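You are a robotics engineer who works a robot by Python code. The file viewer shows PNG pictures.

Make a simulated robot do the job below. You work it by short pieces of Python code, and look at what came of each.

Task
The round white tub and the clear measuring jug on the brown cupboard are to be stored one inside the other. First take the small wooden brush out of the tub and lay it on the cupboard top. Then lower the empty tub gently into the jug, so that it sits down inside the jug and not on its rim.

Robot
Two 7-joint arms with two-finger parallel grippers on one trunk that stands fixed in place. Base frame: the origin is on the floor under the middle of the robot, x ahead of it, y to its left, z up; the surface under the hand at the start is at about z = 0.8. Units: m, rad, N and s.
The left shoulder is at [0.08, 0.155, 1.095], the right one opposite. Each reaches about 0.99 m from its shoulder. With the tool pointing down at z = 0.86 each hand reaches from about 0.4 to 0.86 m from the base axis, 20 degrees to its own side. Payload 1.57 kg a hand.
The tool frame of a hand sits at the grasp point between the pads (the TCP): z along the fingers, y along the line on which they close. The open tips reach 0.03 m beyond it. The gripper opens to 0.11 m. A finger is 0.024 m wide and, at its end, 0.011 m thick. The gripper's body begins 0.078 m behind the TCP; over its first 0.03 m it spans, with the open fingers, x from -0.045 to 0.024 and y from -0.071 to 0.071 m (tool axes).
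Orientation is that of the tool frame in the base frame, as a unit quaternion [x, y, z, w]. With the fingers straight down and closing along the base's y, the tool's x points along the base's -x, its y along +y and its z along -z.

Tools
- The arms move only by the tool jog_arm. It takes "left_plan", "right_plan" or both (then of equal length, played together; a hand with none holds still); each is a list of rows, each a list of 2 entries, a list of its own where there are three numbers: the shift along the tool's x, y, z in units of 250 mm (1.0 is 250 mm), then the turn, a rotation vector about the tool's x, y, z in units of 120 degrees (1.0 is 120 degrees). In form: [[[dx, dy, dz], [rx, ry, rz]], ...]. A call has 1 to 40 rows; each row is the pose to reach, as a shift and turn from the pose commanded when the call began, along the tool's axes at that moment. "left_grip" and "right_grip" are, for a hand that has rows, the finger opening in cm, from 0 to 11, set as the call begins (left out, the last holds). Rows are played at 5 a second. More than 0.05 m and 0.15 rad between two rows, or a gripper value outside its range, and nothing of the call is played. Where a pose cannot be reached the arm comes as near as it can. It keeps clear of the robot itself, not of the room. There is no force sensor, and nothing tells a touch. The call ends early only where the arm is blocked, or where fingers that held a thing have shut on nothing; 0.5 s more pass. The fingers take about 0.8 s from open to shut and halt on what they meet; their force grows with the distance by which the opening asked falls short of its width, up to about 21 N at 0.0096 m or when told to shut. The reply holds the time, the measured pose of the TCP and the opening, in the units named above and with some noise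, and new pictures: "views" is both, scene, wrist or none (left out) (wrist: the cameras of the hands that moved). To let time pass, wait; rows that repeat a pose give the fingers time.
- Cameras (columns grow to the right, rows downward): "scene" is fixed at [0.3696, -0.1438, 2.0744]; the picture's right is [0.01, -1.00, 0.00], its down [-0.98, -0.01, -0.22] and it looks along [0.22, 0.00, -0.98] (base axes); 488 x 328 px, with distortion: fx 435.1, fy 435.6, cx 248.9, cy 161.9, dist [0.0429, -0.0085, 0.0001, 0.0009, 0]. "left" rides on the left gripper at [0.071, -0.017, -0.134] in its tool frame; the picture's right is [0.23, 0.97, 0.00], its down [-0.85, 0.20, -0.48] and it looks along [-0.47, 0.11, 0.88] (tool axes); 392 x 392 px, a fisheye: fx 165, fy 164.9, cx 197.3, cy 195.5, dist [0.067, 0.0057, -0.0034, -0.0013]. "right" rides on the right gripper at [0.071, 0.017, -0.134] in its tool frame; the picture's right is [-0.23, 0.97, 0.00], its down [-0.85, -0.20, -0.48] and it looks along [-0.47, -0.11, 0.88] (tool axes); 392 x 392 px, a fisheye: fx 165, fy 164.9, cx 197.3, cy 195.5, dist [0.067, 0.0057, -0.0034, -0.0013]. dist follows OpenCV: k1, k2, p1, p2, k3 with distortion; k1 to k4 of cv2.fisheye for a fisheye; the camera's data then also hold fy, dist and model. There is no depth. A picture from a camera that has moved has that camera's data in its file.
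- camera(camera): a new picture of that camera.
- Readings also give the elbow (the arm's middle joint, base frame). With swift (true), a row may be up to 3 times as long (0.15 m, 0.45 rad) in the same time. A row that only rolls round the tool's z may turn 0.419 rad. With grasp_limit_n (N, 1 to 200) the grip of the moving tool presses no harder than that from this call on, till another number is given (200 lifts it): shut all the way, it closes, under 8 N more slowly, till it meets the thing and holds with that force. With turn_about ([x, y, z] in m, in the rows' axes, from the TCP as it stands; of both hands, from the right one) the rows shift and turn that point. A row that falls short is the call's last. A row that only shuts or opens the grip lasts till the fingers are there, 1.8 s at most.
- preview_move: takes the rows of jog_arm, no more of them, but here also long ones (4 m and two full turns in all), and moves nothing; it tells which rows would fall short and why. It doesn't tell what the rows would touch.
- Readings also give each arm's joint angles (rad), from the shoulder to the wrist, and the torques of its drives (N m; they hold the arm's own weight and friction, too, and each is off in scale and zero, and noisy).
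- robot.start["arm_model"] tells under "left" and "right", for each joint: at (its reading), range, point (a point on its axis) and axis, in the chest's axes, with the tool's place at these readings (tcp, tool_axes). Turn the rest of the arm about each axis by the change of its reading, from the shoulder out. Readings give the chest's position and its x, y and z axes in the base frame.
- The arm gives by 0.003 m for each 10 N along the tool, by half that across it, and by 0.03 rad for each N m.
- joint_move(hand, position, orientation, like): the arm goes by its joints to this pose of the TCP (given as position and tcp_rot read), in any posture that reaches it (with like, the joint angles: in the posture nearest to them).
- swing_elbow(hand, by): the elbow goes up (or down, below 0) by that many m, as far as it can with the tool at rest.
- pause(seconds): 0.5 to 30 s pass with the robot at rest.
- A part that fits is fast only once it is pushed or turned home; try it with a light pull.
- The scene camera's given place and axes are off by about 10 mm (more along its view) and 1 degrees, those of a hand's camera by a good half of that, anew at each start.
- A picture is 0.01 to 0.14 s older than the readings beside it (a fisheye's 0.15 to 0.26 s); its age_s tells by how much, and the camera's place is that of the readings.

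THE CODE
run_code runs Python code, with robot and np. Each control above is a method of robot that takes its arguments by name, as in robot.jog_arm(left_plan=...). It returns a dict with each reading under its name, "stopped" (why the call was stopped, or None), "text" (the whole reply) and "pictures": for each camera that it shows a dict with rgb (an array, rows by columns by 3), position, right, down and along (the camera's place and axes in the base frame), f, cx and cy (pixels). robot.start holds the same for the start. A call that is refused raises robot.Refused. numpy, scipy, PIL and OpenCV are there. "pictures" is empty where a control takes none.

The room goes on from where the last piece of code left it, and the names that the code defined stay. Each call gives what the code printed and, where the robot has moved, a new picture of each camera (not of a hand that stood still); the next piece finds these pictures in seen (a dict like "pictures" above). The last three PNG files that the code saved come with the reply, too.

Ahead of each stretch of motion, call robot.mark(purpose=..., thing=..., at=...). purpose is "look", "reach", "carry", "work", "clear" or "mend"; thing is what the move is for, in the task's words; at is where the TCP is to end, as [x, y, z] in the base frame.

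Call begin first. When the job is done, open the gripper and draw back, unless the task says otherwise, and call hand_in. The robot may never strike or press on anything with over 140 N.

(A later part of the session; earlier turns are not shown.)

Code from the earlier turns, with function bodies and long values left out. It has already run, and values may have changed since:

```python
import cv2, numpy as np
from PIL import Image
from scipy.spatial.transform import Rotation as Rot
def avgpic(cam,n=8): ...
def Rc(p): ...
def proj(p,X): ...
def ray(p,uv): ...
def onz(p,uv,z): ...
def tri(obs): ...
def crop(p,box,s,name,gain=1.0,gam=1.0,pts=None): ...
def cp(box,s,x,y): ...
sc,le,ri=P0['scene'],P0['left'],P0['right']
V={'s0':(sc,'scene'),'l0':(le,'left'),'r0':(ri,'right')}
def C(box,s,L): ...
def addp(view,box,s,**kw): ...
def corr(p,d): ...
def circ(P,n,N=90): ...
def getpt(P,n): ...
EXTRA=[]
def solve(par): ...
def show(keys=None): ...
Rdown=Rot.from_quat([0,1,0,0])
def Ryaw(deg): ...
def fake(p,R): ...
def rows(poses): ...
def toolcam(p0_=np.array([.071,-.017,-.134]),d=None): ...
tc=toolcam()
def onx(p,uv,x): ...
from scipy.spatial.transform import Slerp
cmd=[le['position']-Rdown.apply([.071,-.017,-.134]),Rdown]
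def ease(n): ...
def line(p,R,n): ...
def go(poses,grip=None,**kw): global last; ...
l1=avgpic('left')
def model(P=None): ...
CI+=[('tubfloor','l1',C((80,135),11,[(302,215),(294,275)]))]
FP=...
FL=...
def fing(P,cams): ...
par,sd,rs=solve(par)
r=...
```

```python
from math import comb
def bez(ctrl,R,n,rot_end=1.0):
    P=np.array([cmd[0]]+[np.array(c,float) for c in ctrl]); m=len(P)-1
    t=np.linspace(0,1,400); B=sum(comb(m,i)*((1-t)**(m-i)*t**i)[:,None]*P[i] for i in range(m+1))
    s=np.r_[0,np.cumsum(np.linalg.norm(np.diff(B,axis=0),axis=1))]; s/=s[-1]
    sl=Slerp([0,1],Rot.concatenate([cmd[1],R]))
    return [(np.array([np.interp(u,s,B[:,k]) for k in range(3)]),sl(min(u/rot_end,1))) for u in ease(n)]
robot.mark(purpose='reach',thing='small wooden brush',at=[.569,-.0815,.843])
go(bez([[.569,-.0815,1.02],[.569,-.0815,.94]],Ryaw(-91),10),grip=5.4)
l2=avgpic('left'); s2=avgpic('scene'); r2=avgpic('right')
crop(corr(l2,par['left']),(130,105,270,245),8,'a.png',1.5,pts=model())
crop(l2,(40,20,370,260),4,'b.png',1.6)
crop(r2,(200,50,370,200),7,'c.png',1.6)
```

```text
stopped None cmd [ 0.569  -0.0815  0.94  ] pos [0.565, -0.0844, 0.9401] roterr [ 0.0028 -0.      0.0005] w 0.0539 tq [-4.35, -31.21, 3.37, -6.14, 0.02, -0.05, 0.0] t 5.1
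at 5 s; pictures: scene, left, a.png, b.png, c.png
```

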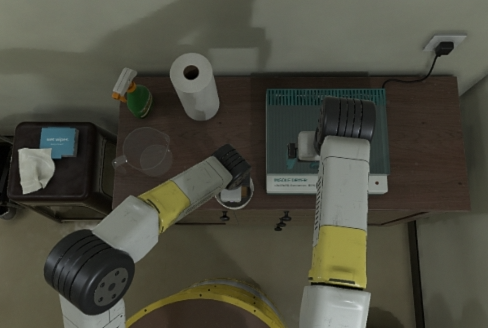

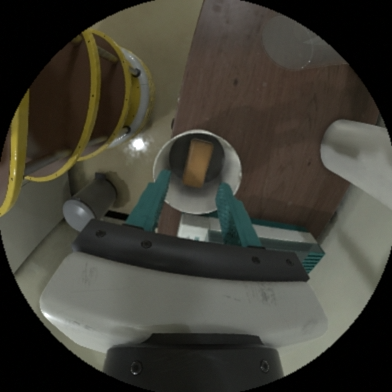

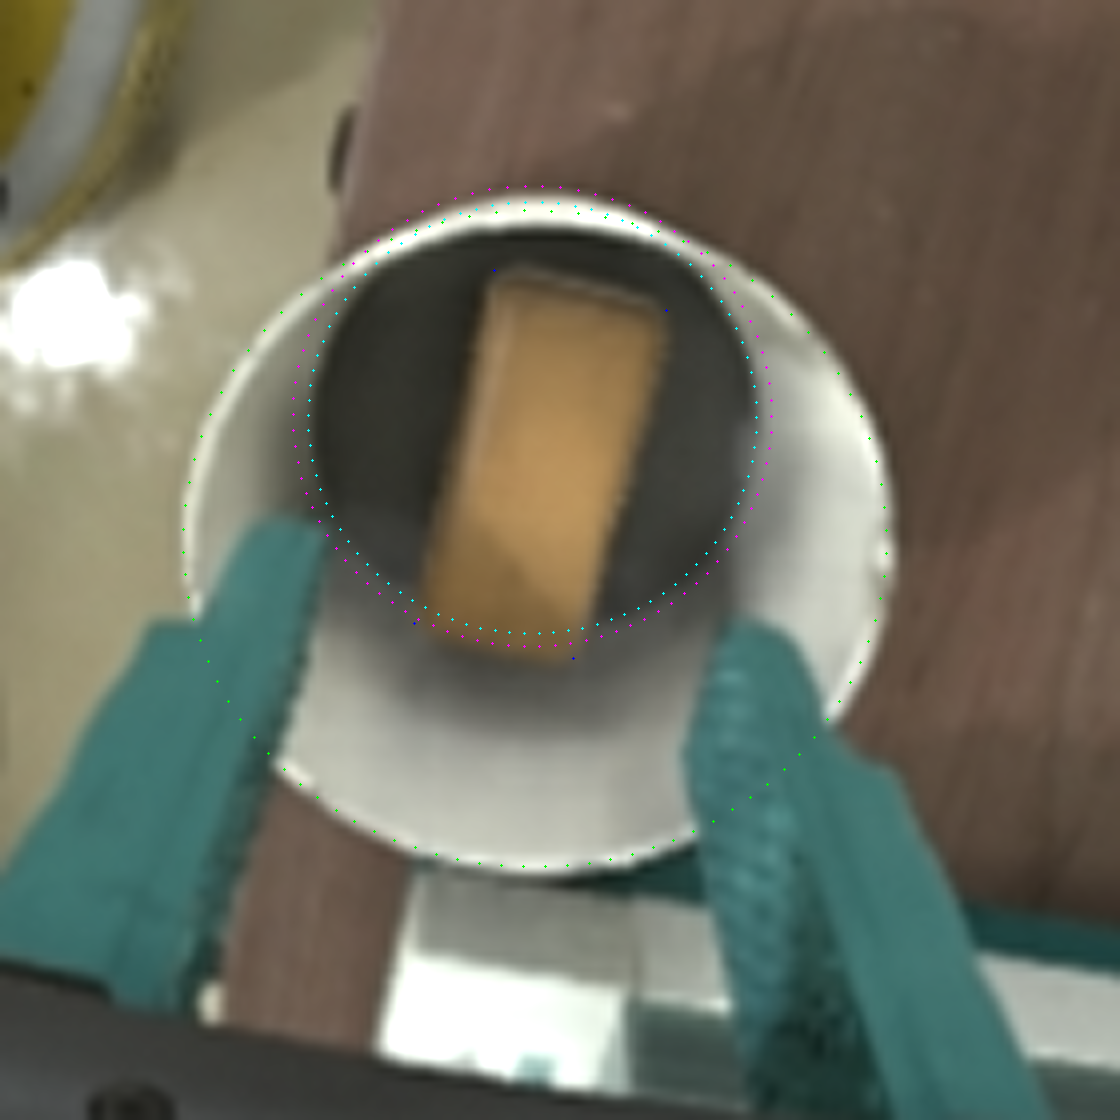

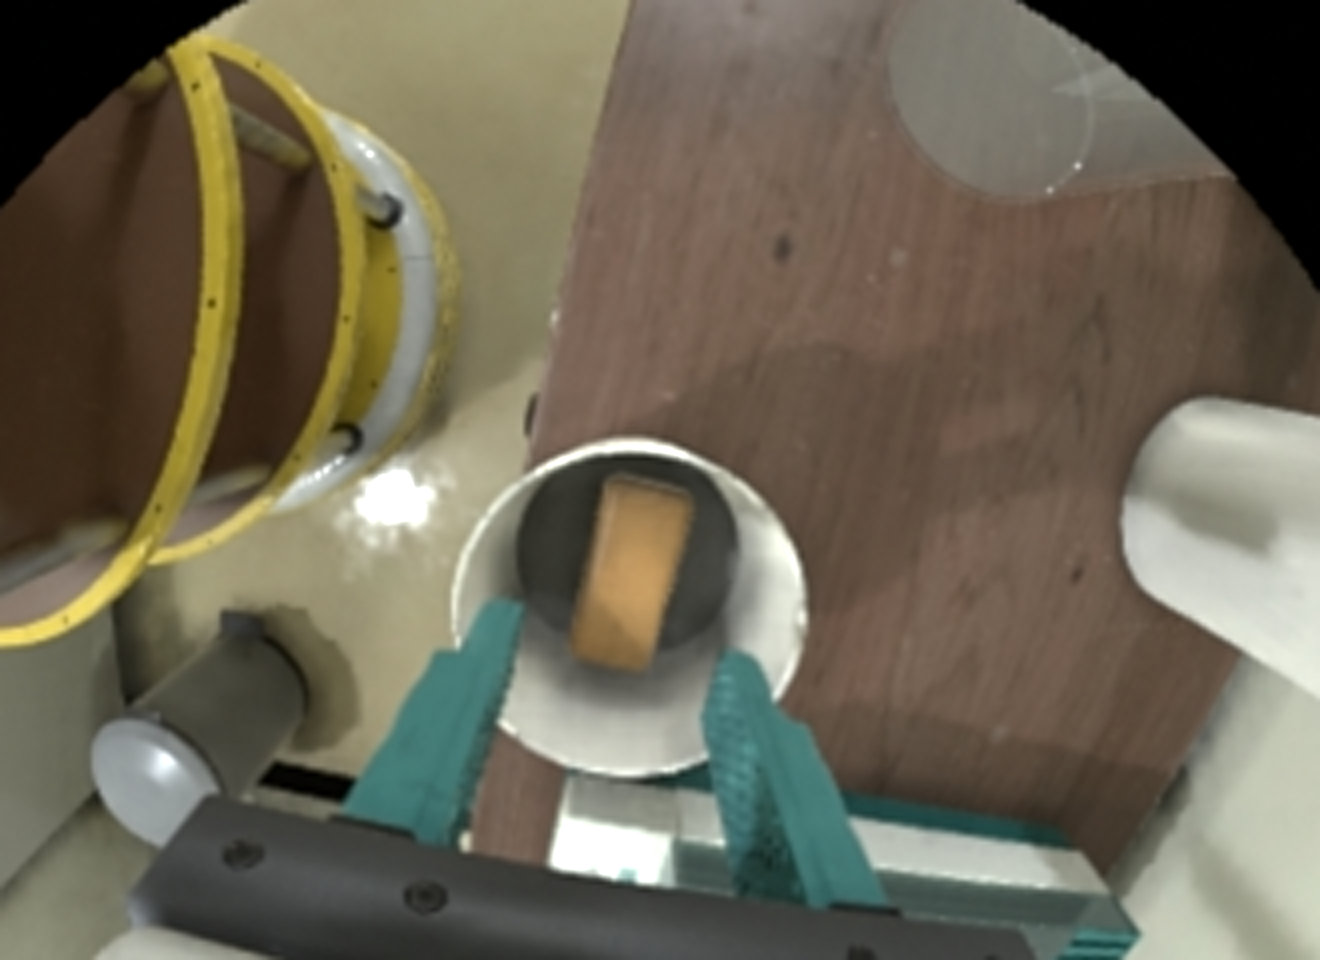

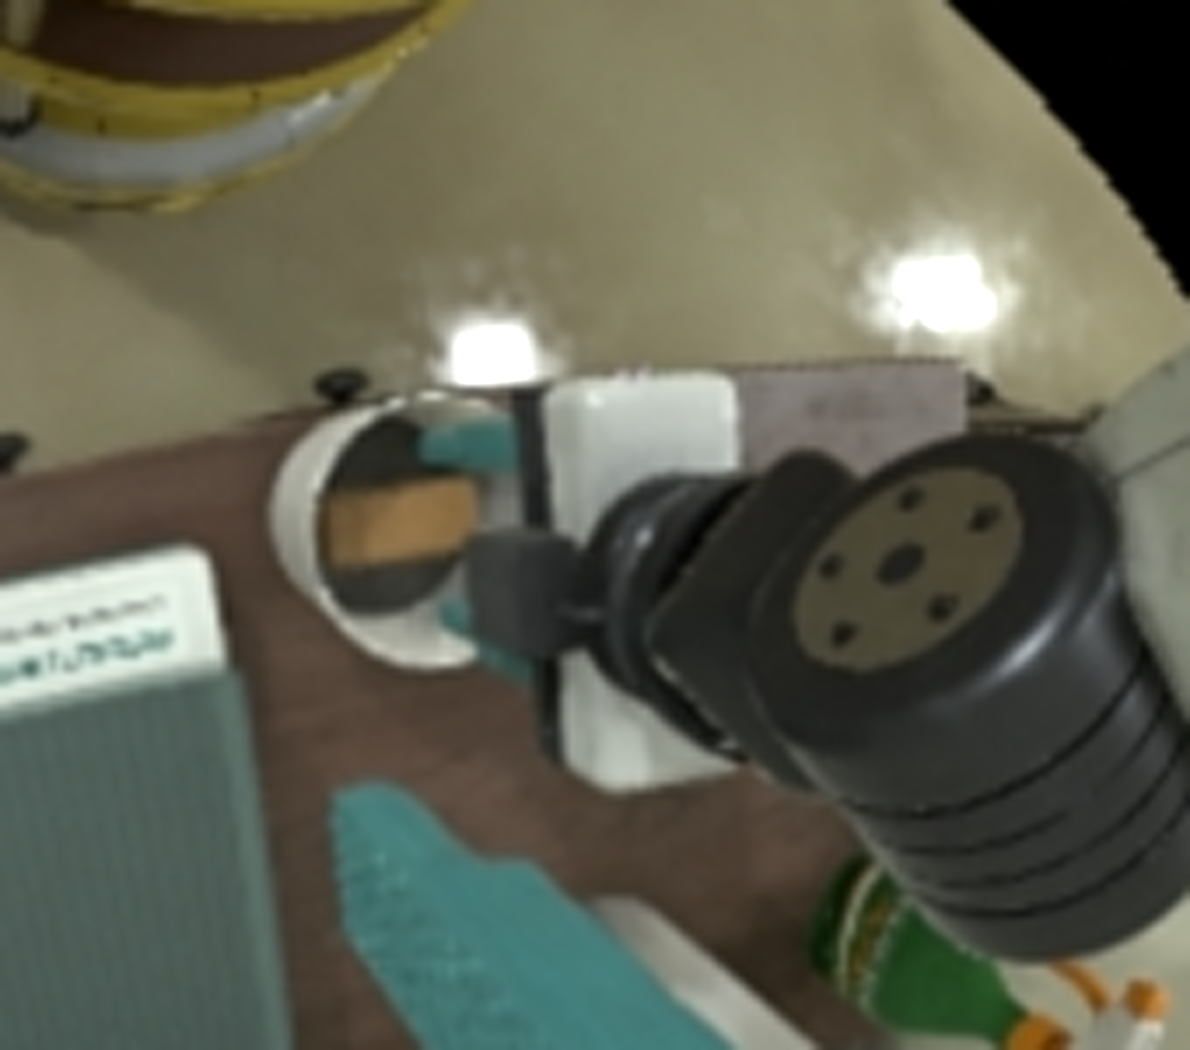

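```python
camR=Rc(le)@Rdown.as_matrix()
def tcp_of(p):
    R=Rot.from_matrix(Rc(p).T@camR); return p['position']-R.apply([.071,-.017,-.134]),R
for p in (le,l1,l2,seen['left']):
    t,R=tcp_of(p); print(t,(R*Rdown.inv()).as_rotvec(degrees=True))
print(camR, Rc(ri)@Rdown.as_matrix())
print(last['text'])
V['l2']=(l2,'left'); par['d_l2']=np.zeros(6)
from scipy.ndimage import map_coordinates
def gray(p): return p['rgbf'].mean(2)
def radial(p,c,z,ang,rr):
    q=corr(p,par['left']); X=np.c_[c[0]+rr*np.cos(ang),c[1]+rr*np.sin(ang),np.full(len(rr),z)]
    uv=proj(q,X); return map_coordinates(gray(p),[uv[:,1],uv[:,0]],order=3),uv
rr=np.linspace(.045,.065,201)
A=np.array([radial(l2,par['tub'],par['zt'][0]+par['tubrim'][1],a,rr)[0] for a in np.radians(np.arange(0,360,.5))])
Image.fromarray(np.clip(A.T*1.4,0,255).astype(np.uint8)).resize((1440,603)).save('a.png')
crop(l2,(145,120,250,220),11,'b.png',1.3)
crop(l2,(215,0,355,110),9,'c.png',2.0,1.6)
```

```text
[0.5619 0.2699 1.2413] [ 0. -0.  0.]
[0.576  0.1242 1.0882] [  0.1427   0.1559 -27.8128]
[ 0.566  -0.0837  0.9392] [ -0.0653   0.0253 -90.8656]
[ 0.566  -0.0837  0.9392] [ -0.0653   0.0253 -90.8656]
[[ 0.2258  0.9741 -0.0001]
 [-0.856   0.1984 -0.4773]
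 [-0.4649  0.1078  0.8787]] [[-0.2272  0.9739  0.0004]
 [-0.856  -0.1995 -0.4769]
 [-0.4643 -0.1086  0.879 ]]
clock: 5.1
left_position: [0.565, -0.0844, 0.9401]
left_tcp_rot: [0.713, 0.701, 0.001, -0.001]
left_grip_width: 0.0539
left_joint angles: [-0.25, 0.709, 0.323, 1.709, -0.459, 0.883, -0.763]
left_joint torques: [-4.35, -31.21, 3.37, -6.14, 0.02, -0.05, 0.0]
left_elbow: [0.3496, 0.1187, 1.3805]
right_position: [0.5713, -0.275, 1.2207]
right_tcp_rot: [0.0, 1.0, 0.0, -0.002]
right_grip_width: 0.1101
right_joint angles: [0.082, 0.267, -0.047, 1.372, -0.147, 1.482, -0.115]
right_joint torques: [-1.95, -11.09, 0.33, -6.26, 0.45, 0.41, -0.11]
right_elbow: [0.2201, -0.2272, 1.4553]
left joints allow a turn about the tool's z of: [2.618, -4.712]
chest position: [0.0837, 0.0, 1.0941]
chest axes: [[1.0, 0.0, -0.0033], [0.0, 1.0, 0.0007], [0.0033, -0.0007, 1.0]]
at 5 s; pictures: a.png, b.png, c.png
```

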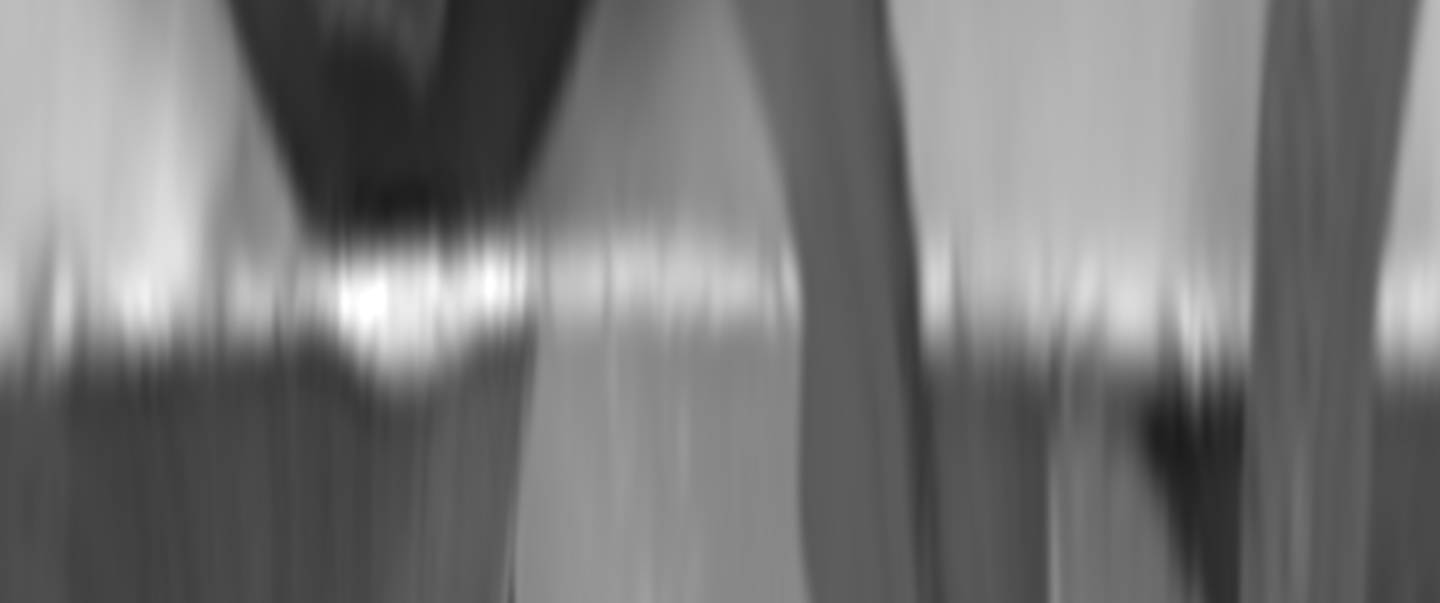

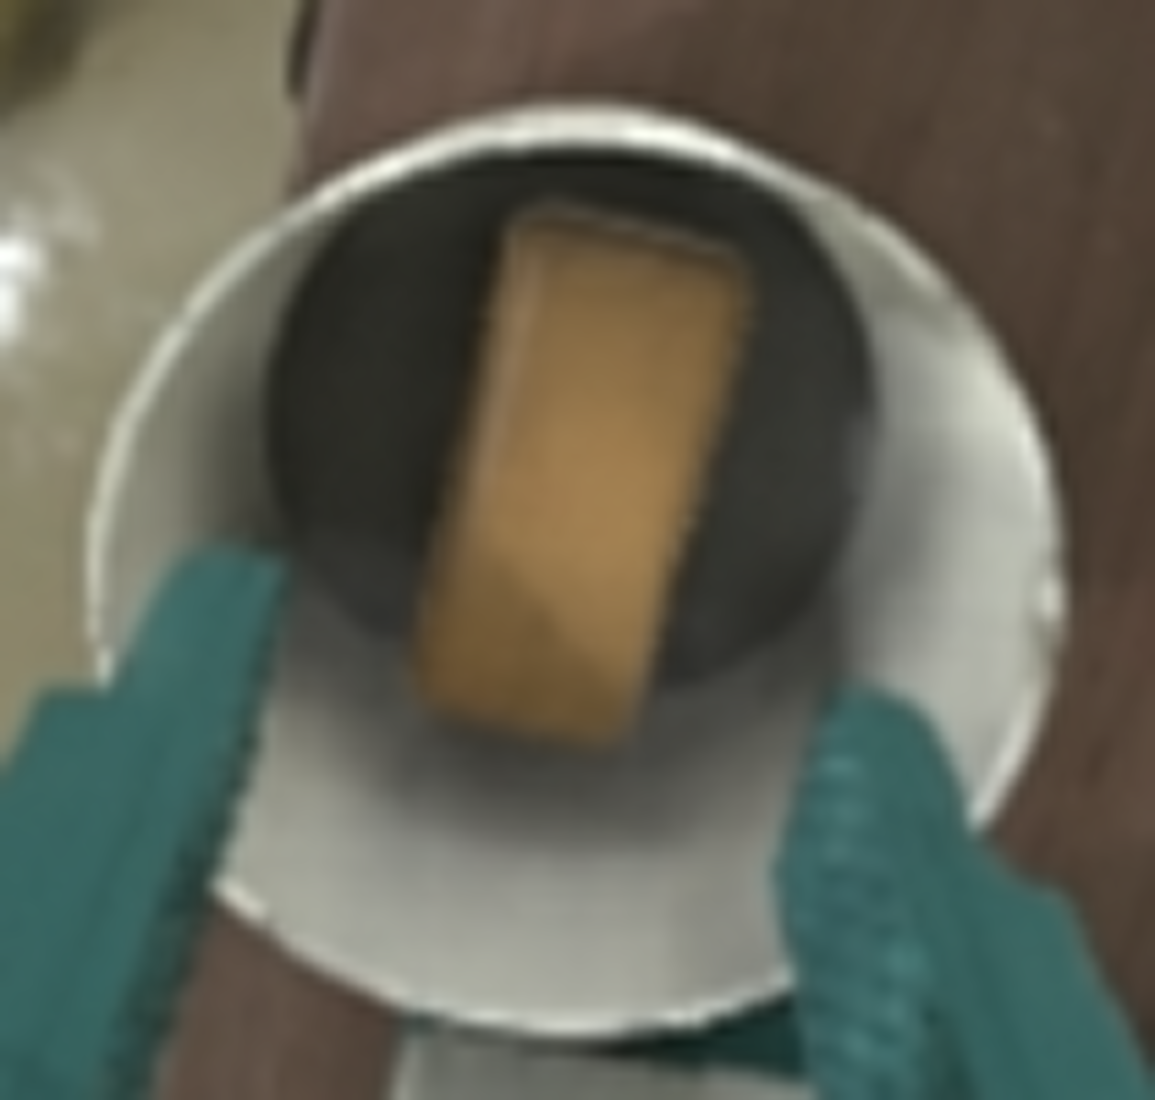

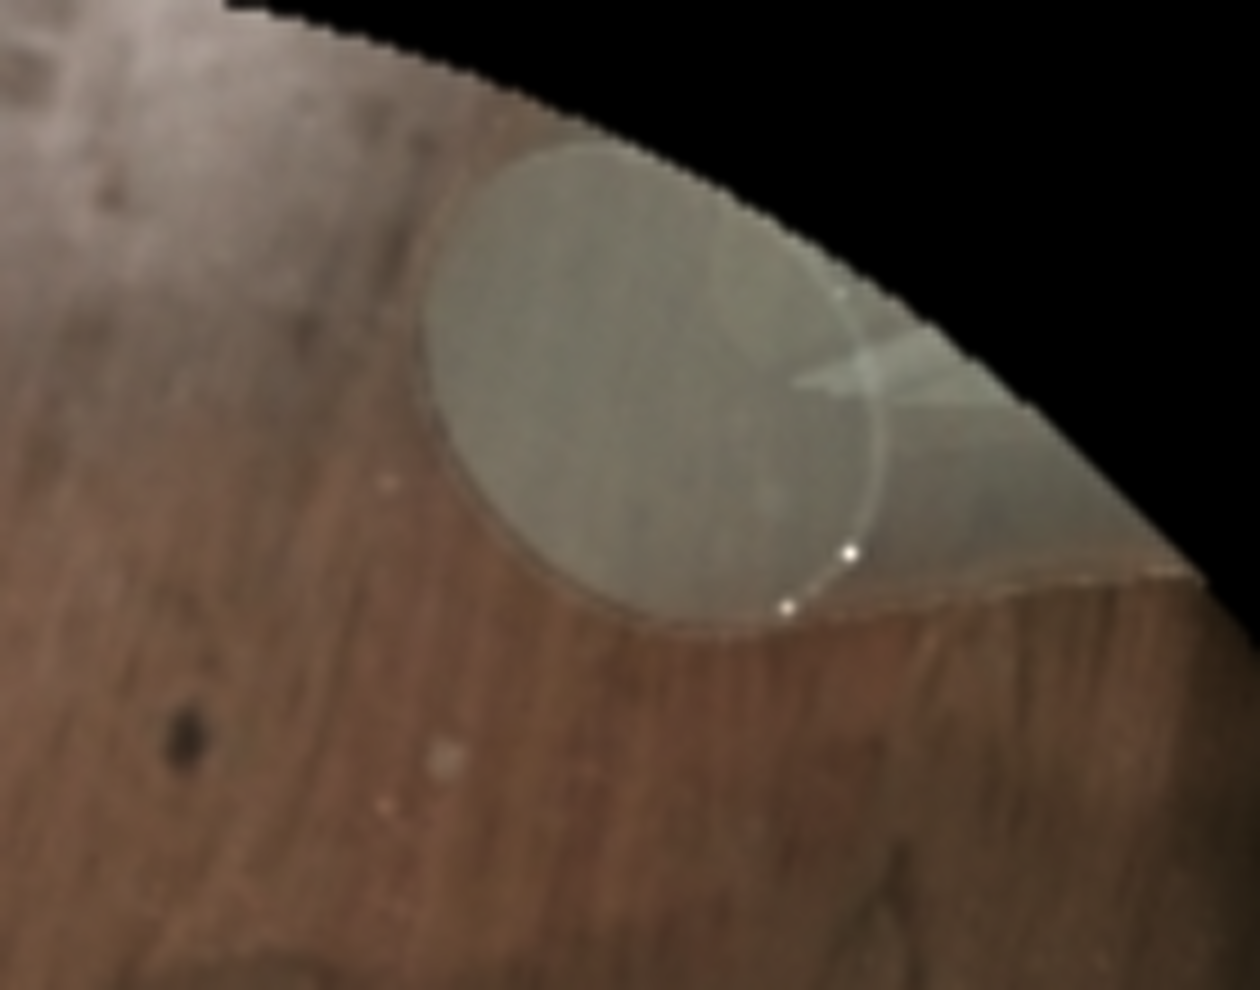

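```python
CI+=[('tubrim','l2',C((145,120),11,[(560,133),(430,152),(340,195),(230,275),(140,390),(95,530),(97,640),(235,900),(350,980),(480,1022),(600,1030),(680,1020),(765,985),(985,810),(1030,710),(1052,600),(1030,440),(950,300),(830,205),(700,148)]))]
CI+=[('tubfloor','l2',C((145,120),11,[(330,230),(280,320),(266,420),(285,510),(380,630),(700,678),(790,625),(848,540),(875,400),(845,280)]))]
CI+=[('jugbase','l2',C((215,0),9,[(580,143),(480,182),(428,280),(432,400),(490,520),(590,602),(700,625),(787,607),(850,552),(884,440),(855,330)]))]
addp('l2',(215,0),9,t_k1=(186,740),t_w1=(446,760))
addp('l2',(40,20),4,t_k2=(1077,573),t_w2=(998,734))
addp('l2',(145,120),11,b_d=(508,210),b_a=(755,265),b_b=(628,758),b_c=(405,715))
par,sd,rs=solve(par); show()
for l,r in rs:
    if np.abs(r).max()>1.8 or l=='x': print(l,r.round(1))
bc=np.mean([par[k] for k in('b_a','b_b','b_c','b_d')],0); d=par['b_a']+par['b_d']-par['b_b']-par['b_c']; print(bc,np.degrees(np.arctan2(d[1],d[0])))
def ortho(p,c,z,x0,x1,y0,y1,res=.0005,gain=1.5):
    xs=np.arange(x1,x0,-res); ys=np.arange(y1,y0,-res); X,Y=np.meshgrid(xs,ys,indexing='ij')
    uv=proj(corr(p,par[c]),np.c_[X.ravel(),Y.ravel(),np.full(X.size,z)]).astype(np.float32)
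    return np.clip(gain*cv2.remap(p['rgbf'].astype(np.float32),uv[:,0].reshape(X.shape),uv[:,1].reshape(X.shape),cv2.INTER_CUBIC),0,255).astype(np.uint8)
Image.fromarray(ortho(sc,'scene',par['zt'][0],.48,.96,-.25,.3)).save('a.png')
```

```text
scene [-0.007  -0.0073 -0.0064  0.0025  0.0051 -0.0103] [0.0041 0.0041 0.0036 0.0032 0.0032 0.003 ]
left [ 0.0016 -0.0033 -0.0019 -0.0015 -0.015   0.0002] [0.0005 0.0007 0.0013 0.0021 0.0023 0.0026]
right [-0.0007 -0.0006  0.0041 -0.0047 -0.0015 -0.0035] [0.0019 0.0021 0.0019 0.0039 0.0027 0.0029]
zt [0.7956] [0.0021]
tub [ 0.5692 -0.0835] [0.0006 0.0008]
jug [0.668  0.1556] [0.001  0.0007]
tubrim [0.0555 0.0846] [0.0003 0.0011]
tubfloor [0.0483 0.0003] [0.0004 0.0016]
tubbase [0.0513 0.001 ] [0.0007 0.0018]
jugrim [0.0591 0.1445] [0.0003 0.0013]
jugbase [0.049  0.0017] [0.0002 0.0011]
bh [0.0379] [0.0018]
led [ 0.5878 -0.4883  0.8607] [0.0017 0.0026 0.0029]
b_a [ 0.5855 -0.0463] [0.001  0.0011]
b_b [ 0.5853 -0.1192] [0.001  0.0013]
b_c [ 0.5524 -0.1189] [0.001  0.0014]
b_d [ 0.5526 -0.0462] [0.001 0.001]
d_l1 [-0.0001 -0.      0.0003  0.0004  0.0001 -0.0018] [0.0004 0.0004 0.0005 0.0015 0.0014 0.0016]
d_l0 [ 0.0002  0.0001 -0.      0.0006 -0.0009  0.    ] [0.0005 0.0005 0.0005 0.0016 0.0015 0.0015]
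ftip [-0.0001] [0.001]
d_l2 [-0.0002  0.0002 -0.0002 -0.001   0.0004  0.0029] [0.0005 0.0005 0.0005 0.0018 0.0017 0.0018]
('t_w2', 'l1') [1.8 0.5]
('jugrim', 'r0') [ 0.5  0.5  0.3 -2.4  0.8]
('jugbase', 'l0') [ 1.   1.  -0.   0.3  1.9  1.2  1.1  1.4  1. ]
('jugbase', 'r0') [-0.8 -2.2 -1.3 -0.3 -0.5  0.2 -1.6 -0.9  0.4]
('tubfloor', 'l2') [ 0.4  0.2 -0.2 -0.7 -2.5 -0.5  1.   0.2 -0.3  0.3]
('jugbase', 'l2') [-0.6 -1.1 -2.6 -1.3  0.9  1.1 -1.  -1.  -0.7  0.1 -1.1]
left [ 0.4 -0.8 -0.3 -0.2 -2.1  0. ]
x [ 0.2 -0.4  0.4 -0.6  0.6 -0.6 -0.1  1.4 -0.6 -0.4  1.   0.9  0.7  0.5  0.9 -0.8 -0.4 -0.6 -0.5 -0.1]
[ 0.5689 -0.0826] 89.81126041612005
at 5 s; pictures: a.png
```

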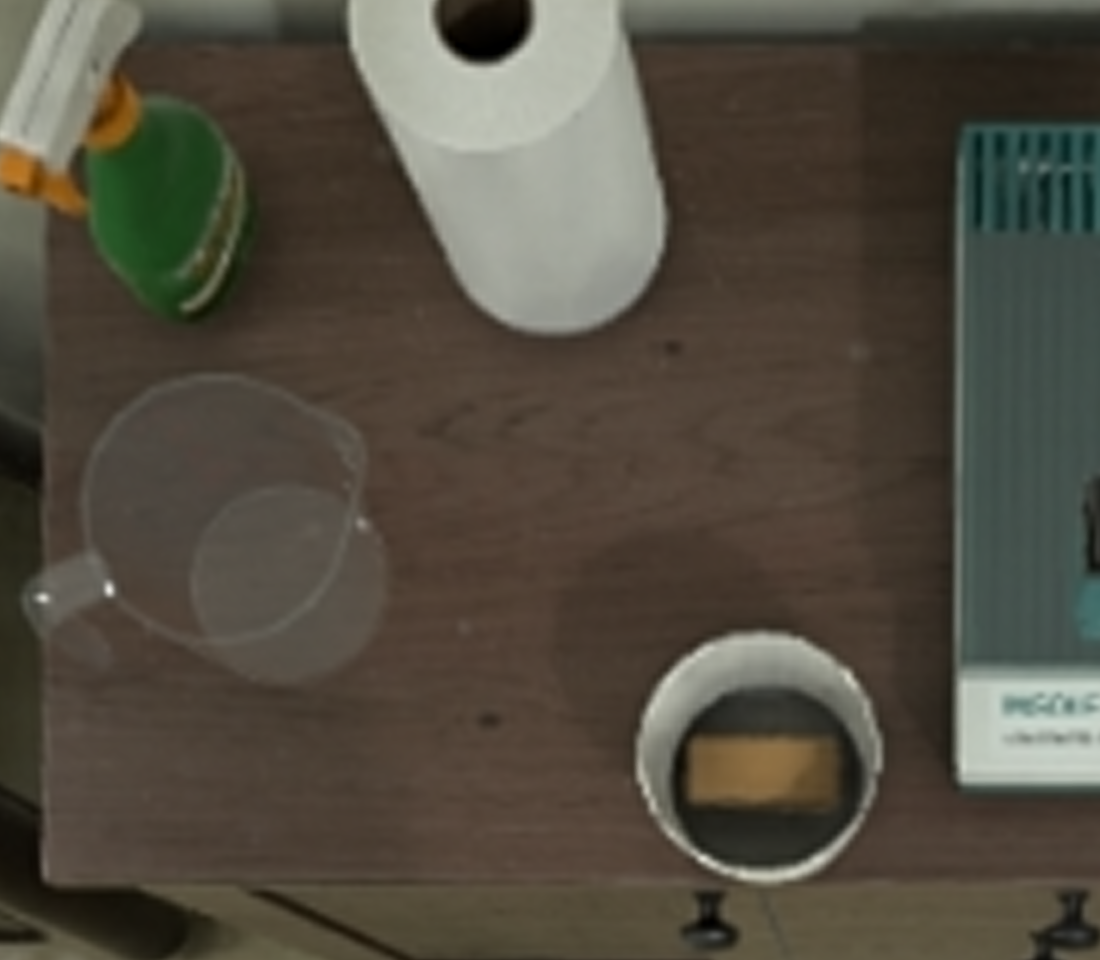

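```python
def sync(p):
    t,R=tcp_of(p); print('true tcp',t,'off',t-cmd[0],'rot',(R*cmd[1].inv()).as_rotvec()); cmd[0]=t
sync(l2)
robot.mark(purpose='reach',thing='small wooden brush',at=[.569,-.083,.839])
go(bez([[.569,-.083,.91],[.569,-.083,.839]],Ryaw(-90.4),6))
l3=avgpic('left'); sync(l3)
crop(corr(l3,par['left']),(100,90,300,290),6,'a.png',1.5,pts=model())
```

```text
true tcp [ 0.566  -0.0837  0.9392] off [-0.003  -0.0022 -0.0008] rot [-0.0004  0.001   0.0023]
stopped None cmd [ 0.569 -0.083  0.839] pos [0.5688, -0.0798, 0.8395] roterr [ 0.      0.0057 -0.0001] w 0.0539 tq [-4.16, -32.46, 2.53, -5.77, -0.1, -0.03, -0.05] t 6.7
true tcp [ 0.5697 -0.0799  0.8403] off [0.0007 0.0031 0.0013] rot [0.001  0.0048 0.0016]
at 7 s; pictures: scene, left, a.png
```

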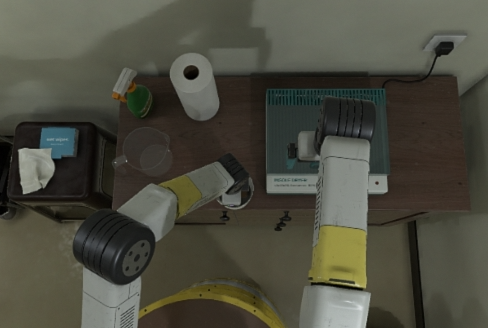

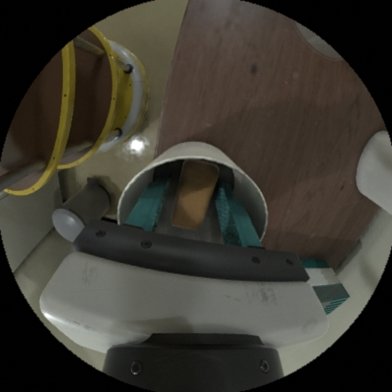

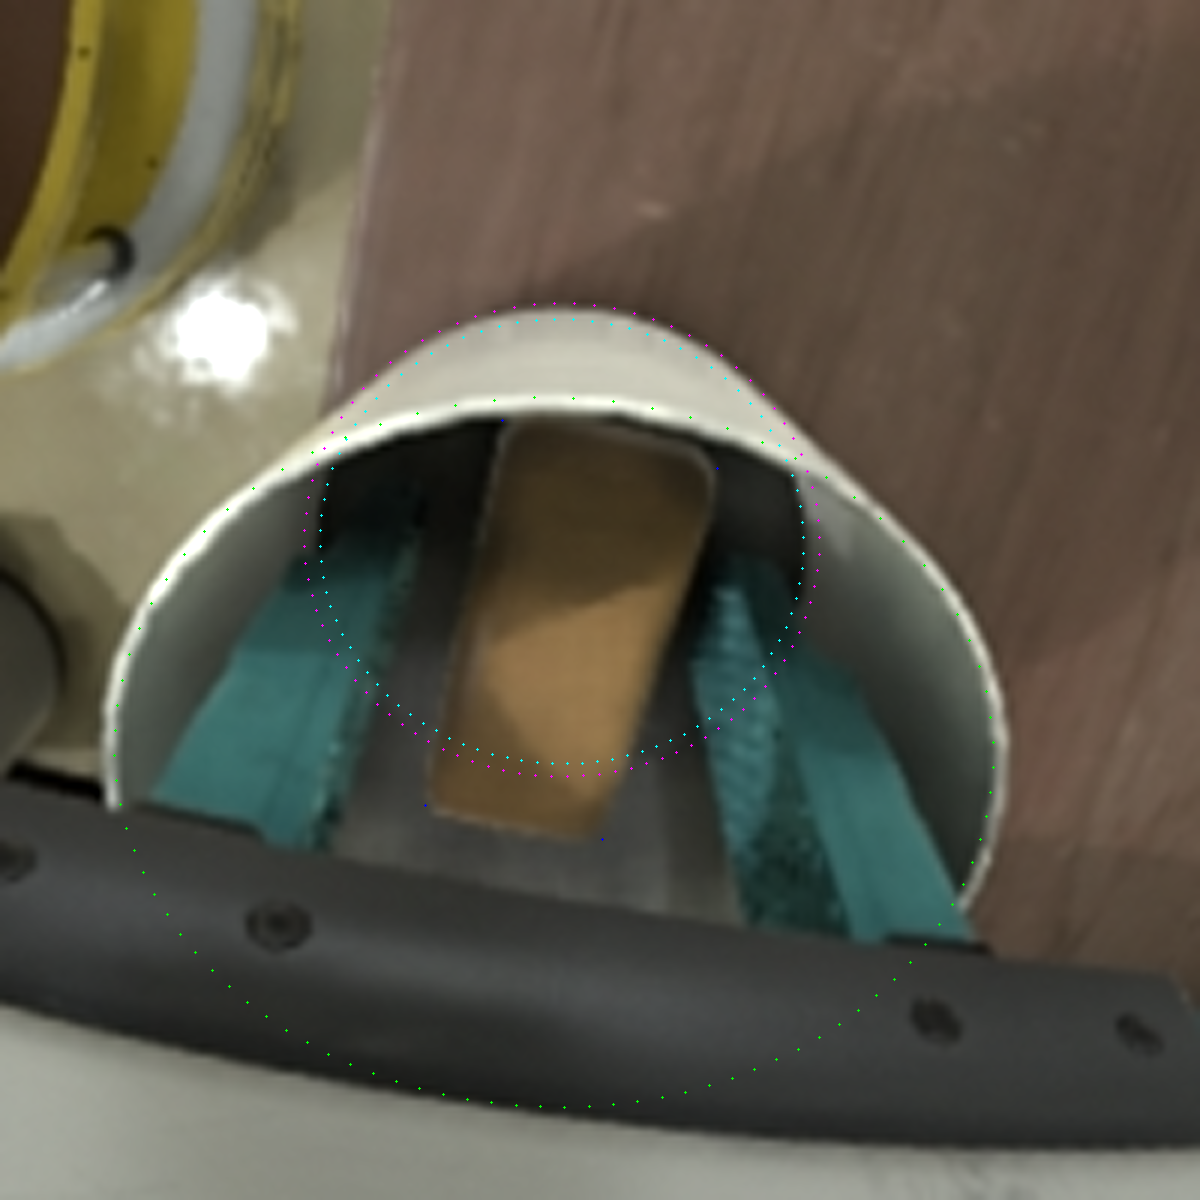

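```python
go([(cmd[0],cmd[1])],grip=0,grasp_limit_n=14)
l4=avgpic('left',4)
crop(corr(l4,par['left']),(100,90,300,290),5,'a.png',1.7,pts=model())
```

```text
stopped None cmd [ 0.5697 -0.0799  0.8403] pos [0.5709, -0.0794, 0.8397] roterr [ 0.0014 -0.0014 -0.0015] w 0.0333 tq [-3.5, -30.78, 2.41, -4.88, -0.07, 0.08, -0.08] t 8.3
at 8 s; pictures: scene, left, a.png
```

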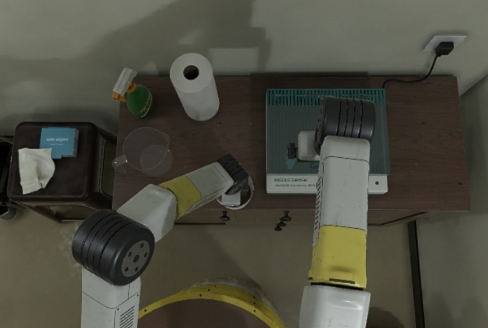

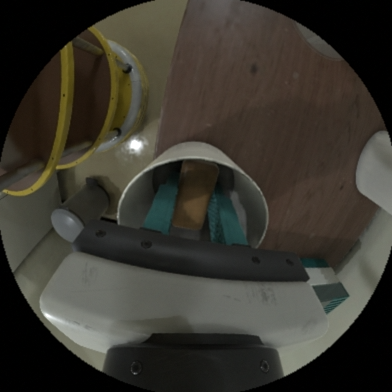

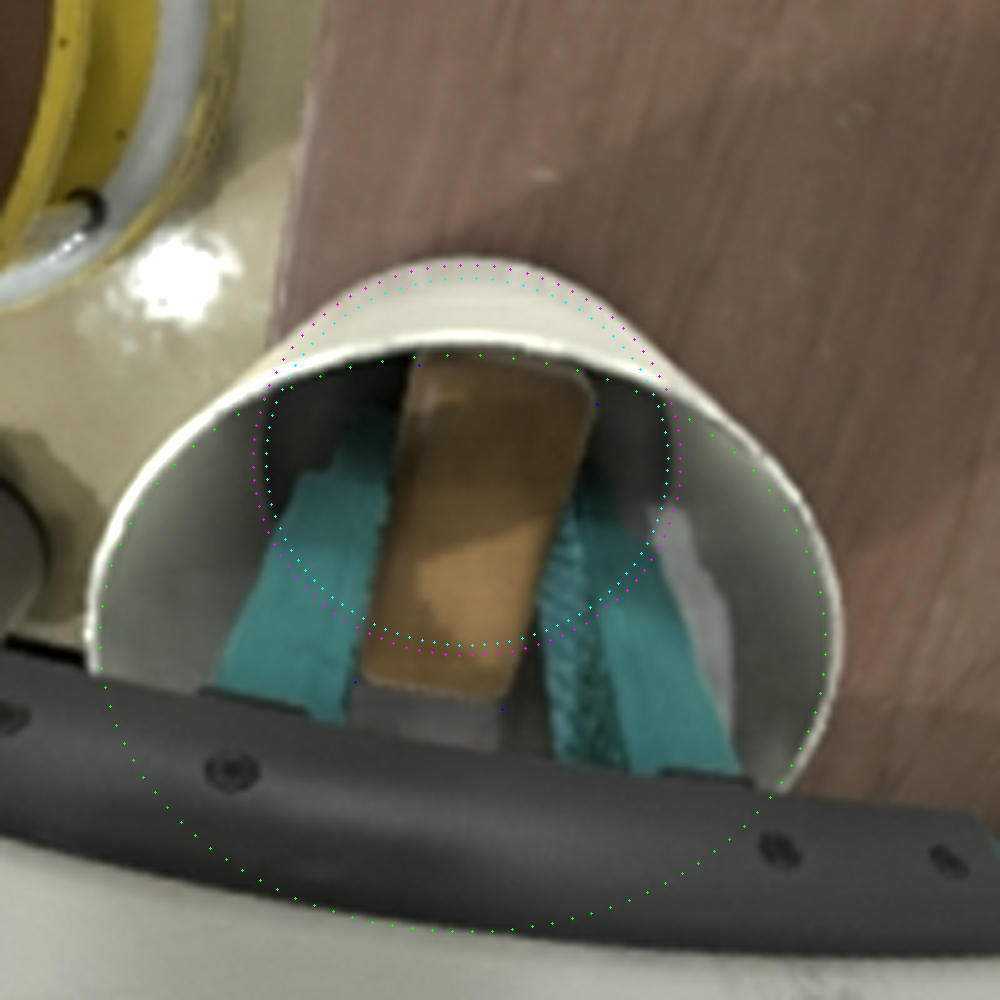

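```python
print(tcp_of(l4)[0])
cmd[0]=np.array([.570,-.0805,.840])
def path(way,R,n,rad=.03,prof=None):
    W=[cmd[0]]+[np.array(w,float) for w in way]; pts=[W[0]]
    for i in range(1,len(W)-1):
        a,b,c=W[i-1:i+2]; la,lc=np.linalg.norm(a-b),np.linalg.norm(c-b)
        A=b+(a-b)/la*min(rad,la/2); Cc=b+(c-b)/lc*min(rad,lc/2)
        pts+=[(1-t)**2*A+2*t*(1-t)*b+t*t*Cc for t in np.linspace(0,1,30)]
    pts.append(W[-1]); B=np.array(pts); s=np.r_[0,np.cumsum(np.linalg.norm(np.diff(B,axis=0),axis=1))]; s/=s[-1]
    sl=Slerp([0,1],Rot.concatenate([cmd[1],R])); t=np.arange(1,n+1)/n; U=.2*t+.8*(3*t**2-2*t**3)
    return [(np.array([np.interp(u,s,B[:,k]) for k in range(3)]),sl(min(u,1))) for u in U]
robot.mark(purpose='carry',thing='small wooden brush',at=[.688,-.075,.838])
go(path([[.570,-.0815,.962],[.688,-.075,.962],[.688,-.075,.838]],cmd[1],16,rad=.04))
l5=avgpic('left'); r5=avgpic('right')
crop(corr(l5,par['left']),(20,60,300,290),5,'a.png',1.6,pts=model())
crop(r5,(200,80,370,230),7,'c.png',1.6)
```

```text
[ 0.569  -0.0773  0.8399]
stopped None cmd [ 0.688 -0.075  0.838] pos [0.6904, -0.0752, 0.8375] roterr [ 0.0014 -0.0014 -0.0015] w 0.0333 tq [-4.44, -37.53, 3.28, -6.6, -0.07, 0.19, -0.16] t 12.0
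at 12 s; pictures: scene, left, a.png, c.png
```

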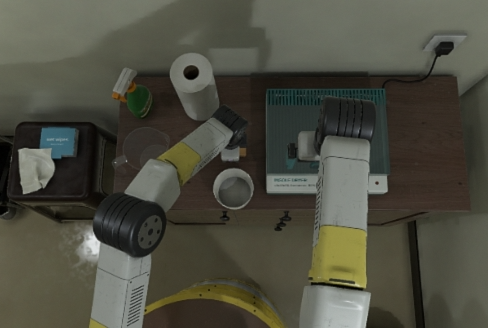

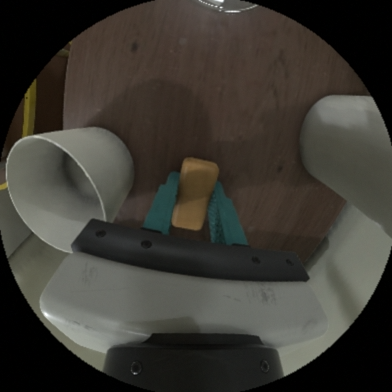

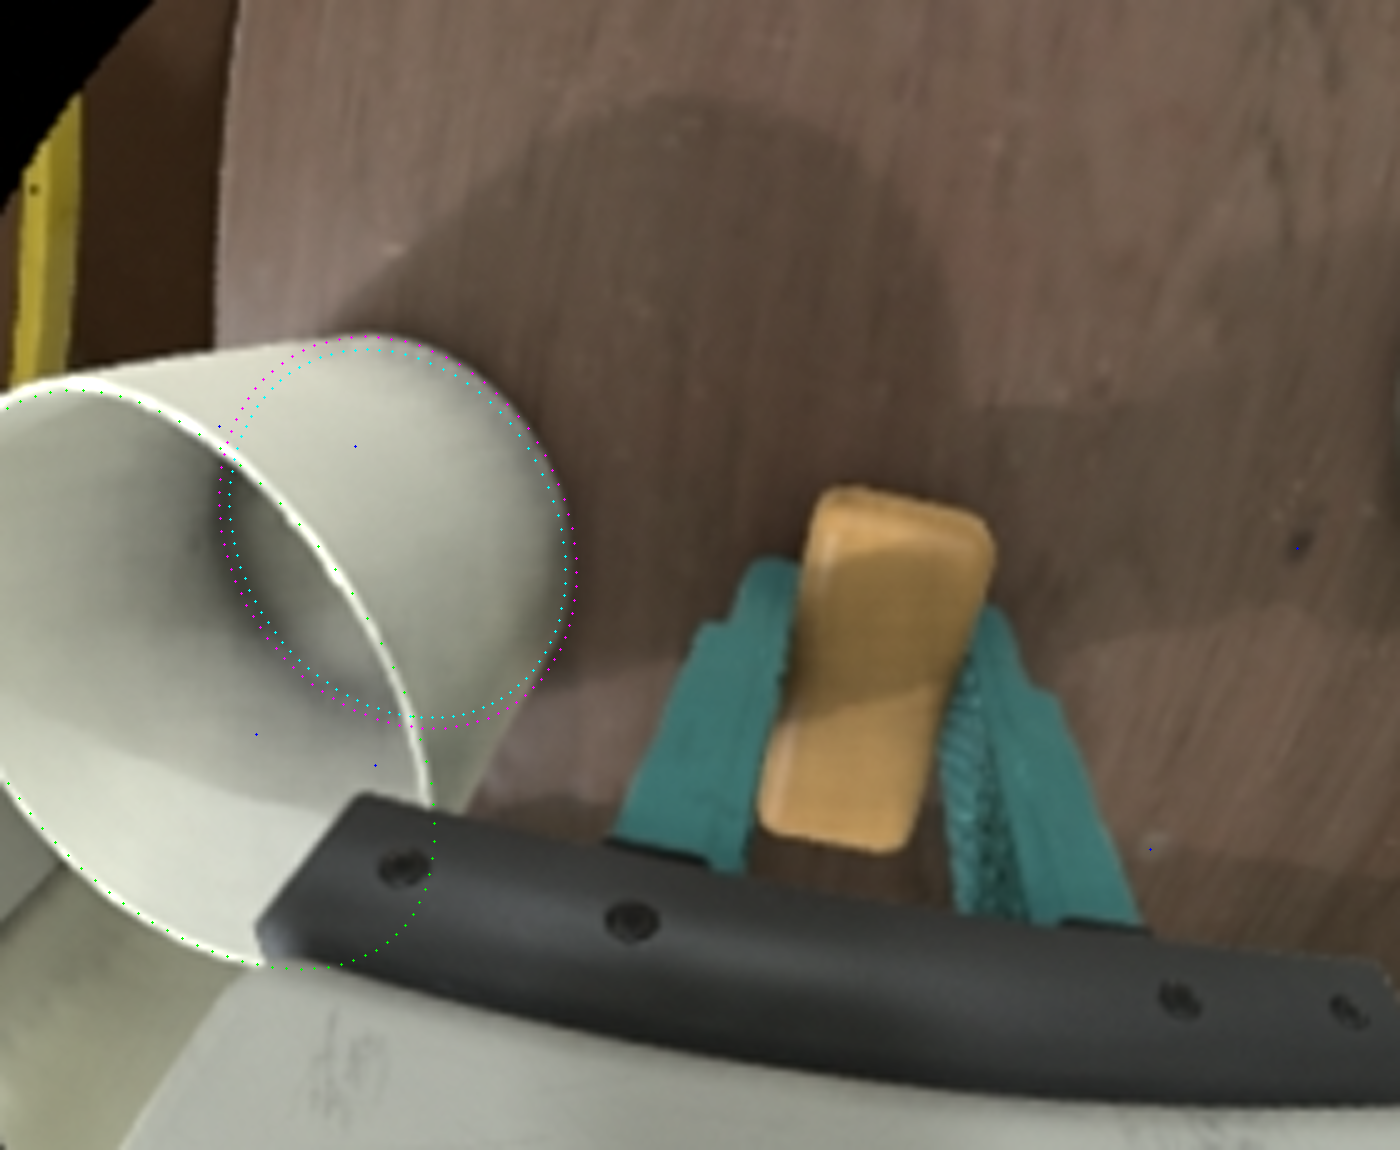

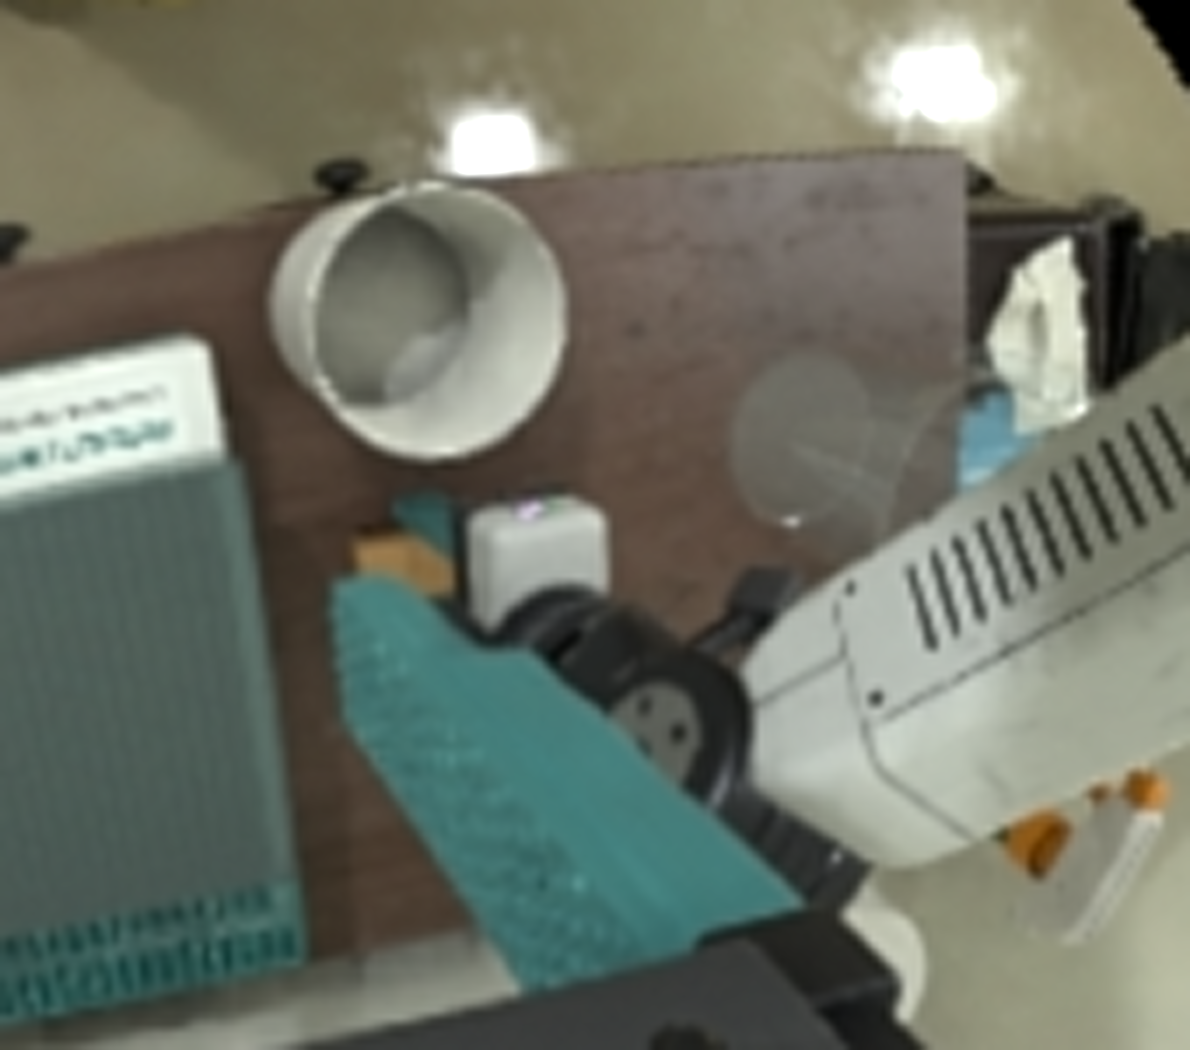

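```python
crop(l5,(0,115,145,260),8,'a.png',1.5)
crop(l3,(110,130,280,250),8,'b.png',1.4)
z=par['zt'][0]
ims=[ortho(p,'left',z,.5,.82,-.18,.2,.0007,1.9) for p in (l1,l2,l3,l5)]
Image.fromarray(np.vstack([np.hstack(ims[:2]),np.hstack(ims[2:])])).save('c.png')
for p in (l3,l5):
    print({k:proj(corr(p,par['left']),getpt(par,k))[0].round(1) for k in ('t_k1','t_k2','t_w1','t_w2')})
```

```text
{'t_k1': array([253. ,  69.2]), 't_k2': array([340.8, 186.7]), 't_w1': array([294.7,  75.5]), 't_w2': array([310.7, 234.9])}
{'t_k1': array([134.1,  47.6]), 't_k2': array([279. , 169.1]), 't_w1': array([182.8,  41.9]), 't_w2': array([249.5, 229.4])}
at 12 s; pictures: a.png, b.png, c.png
```

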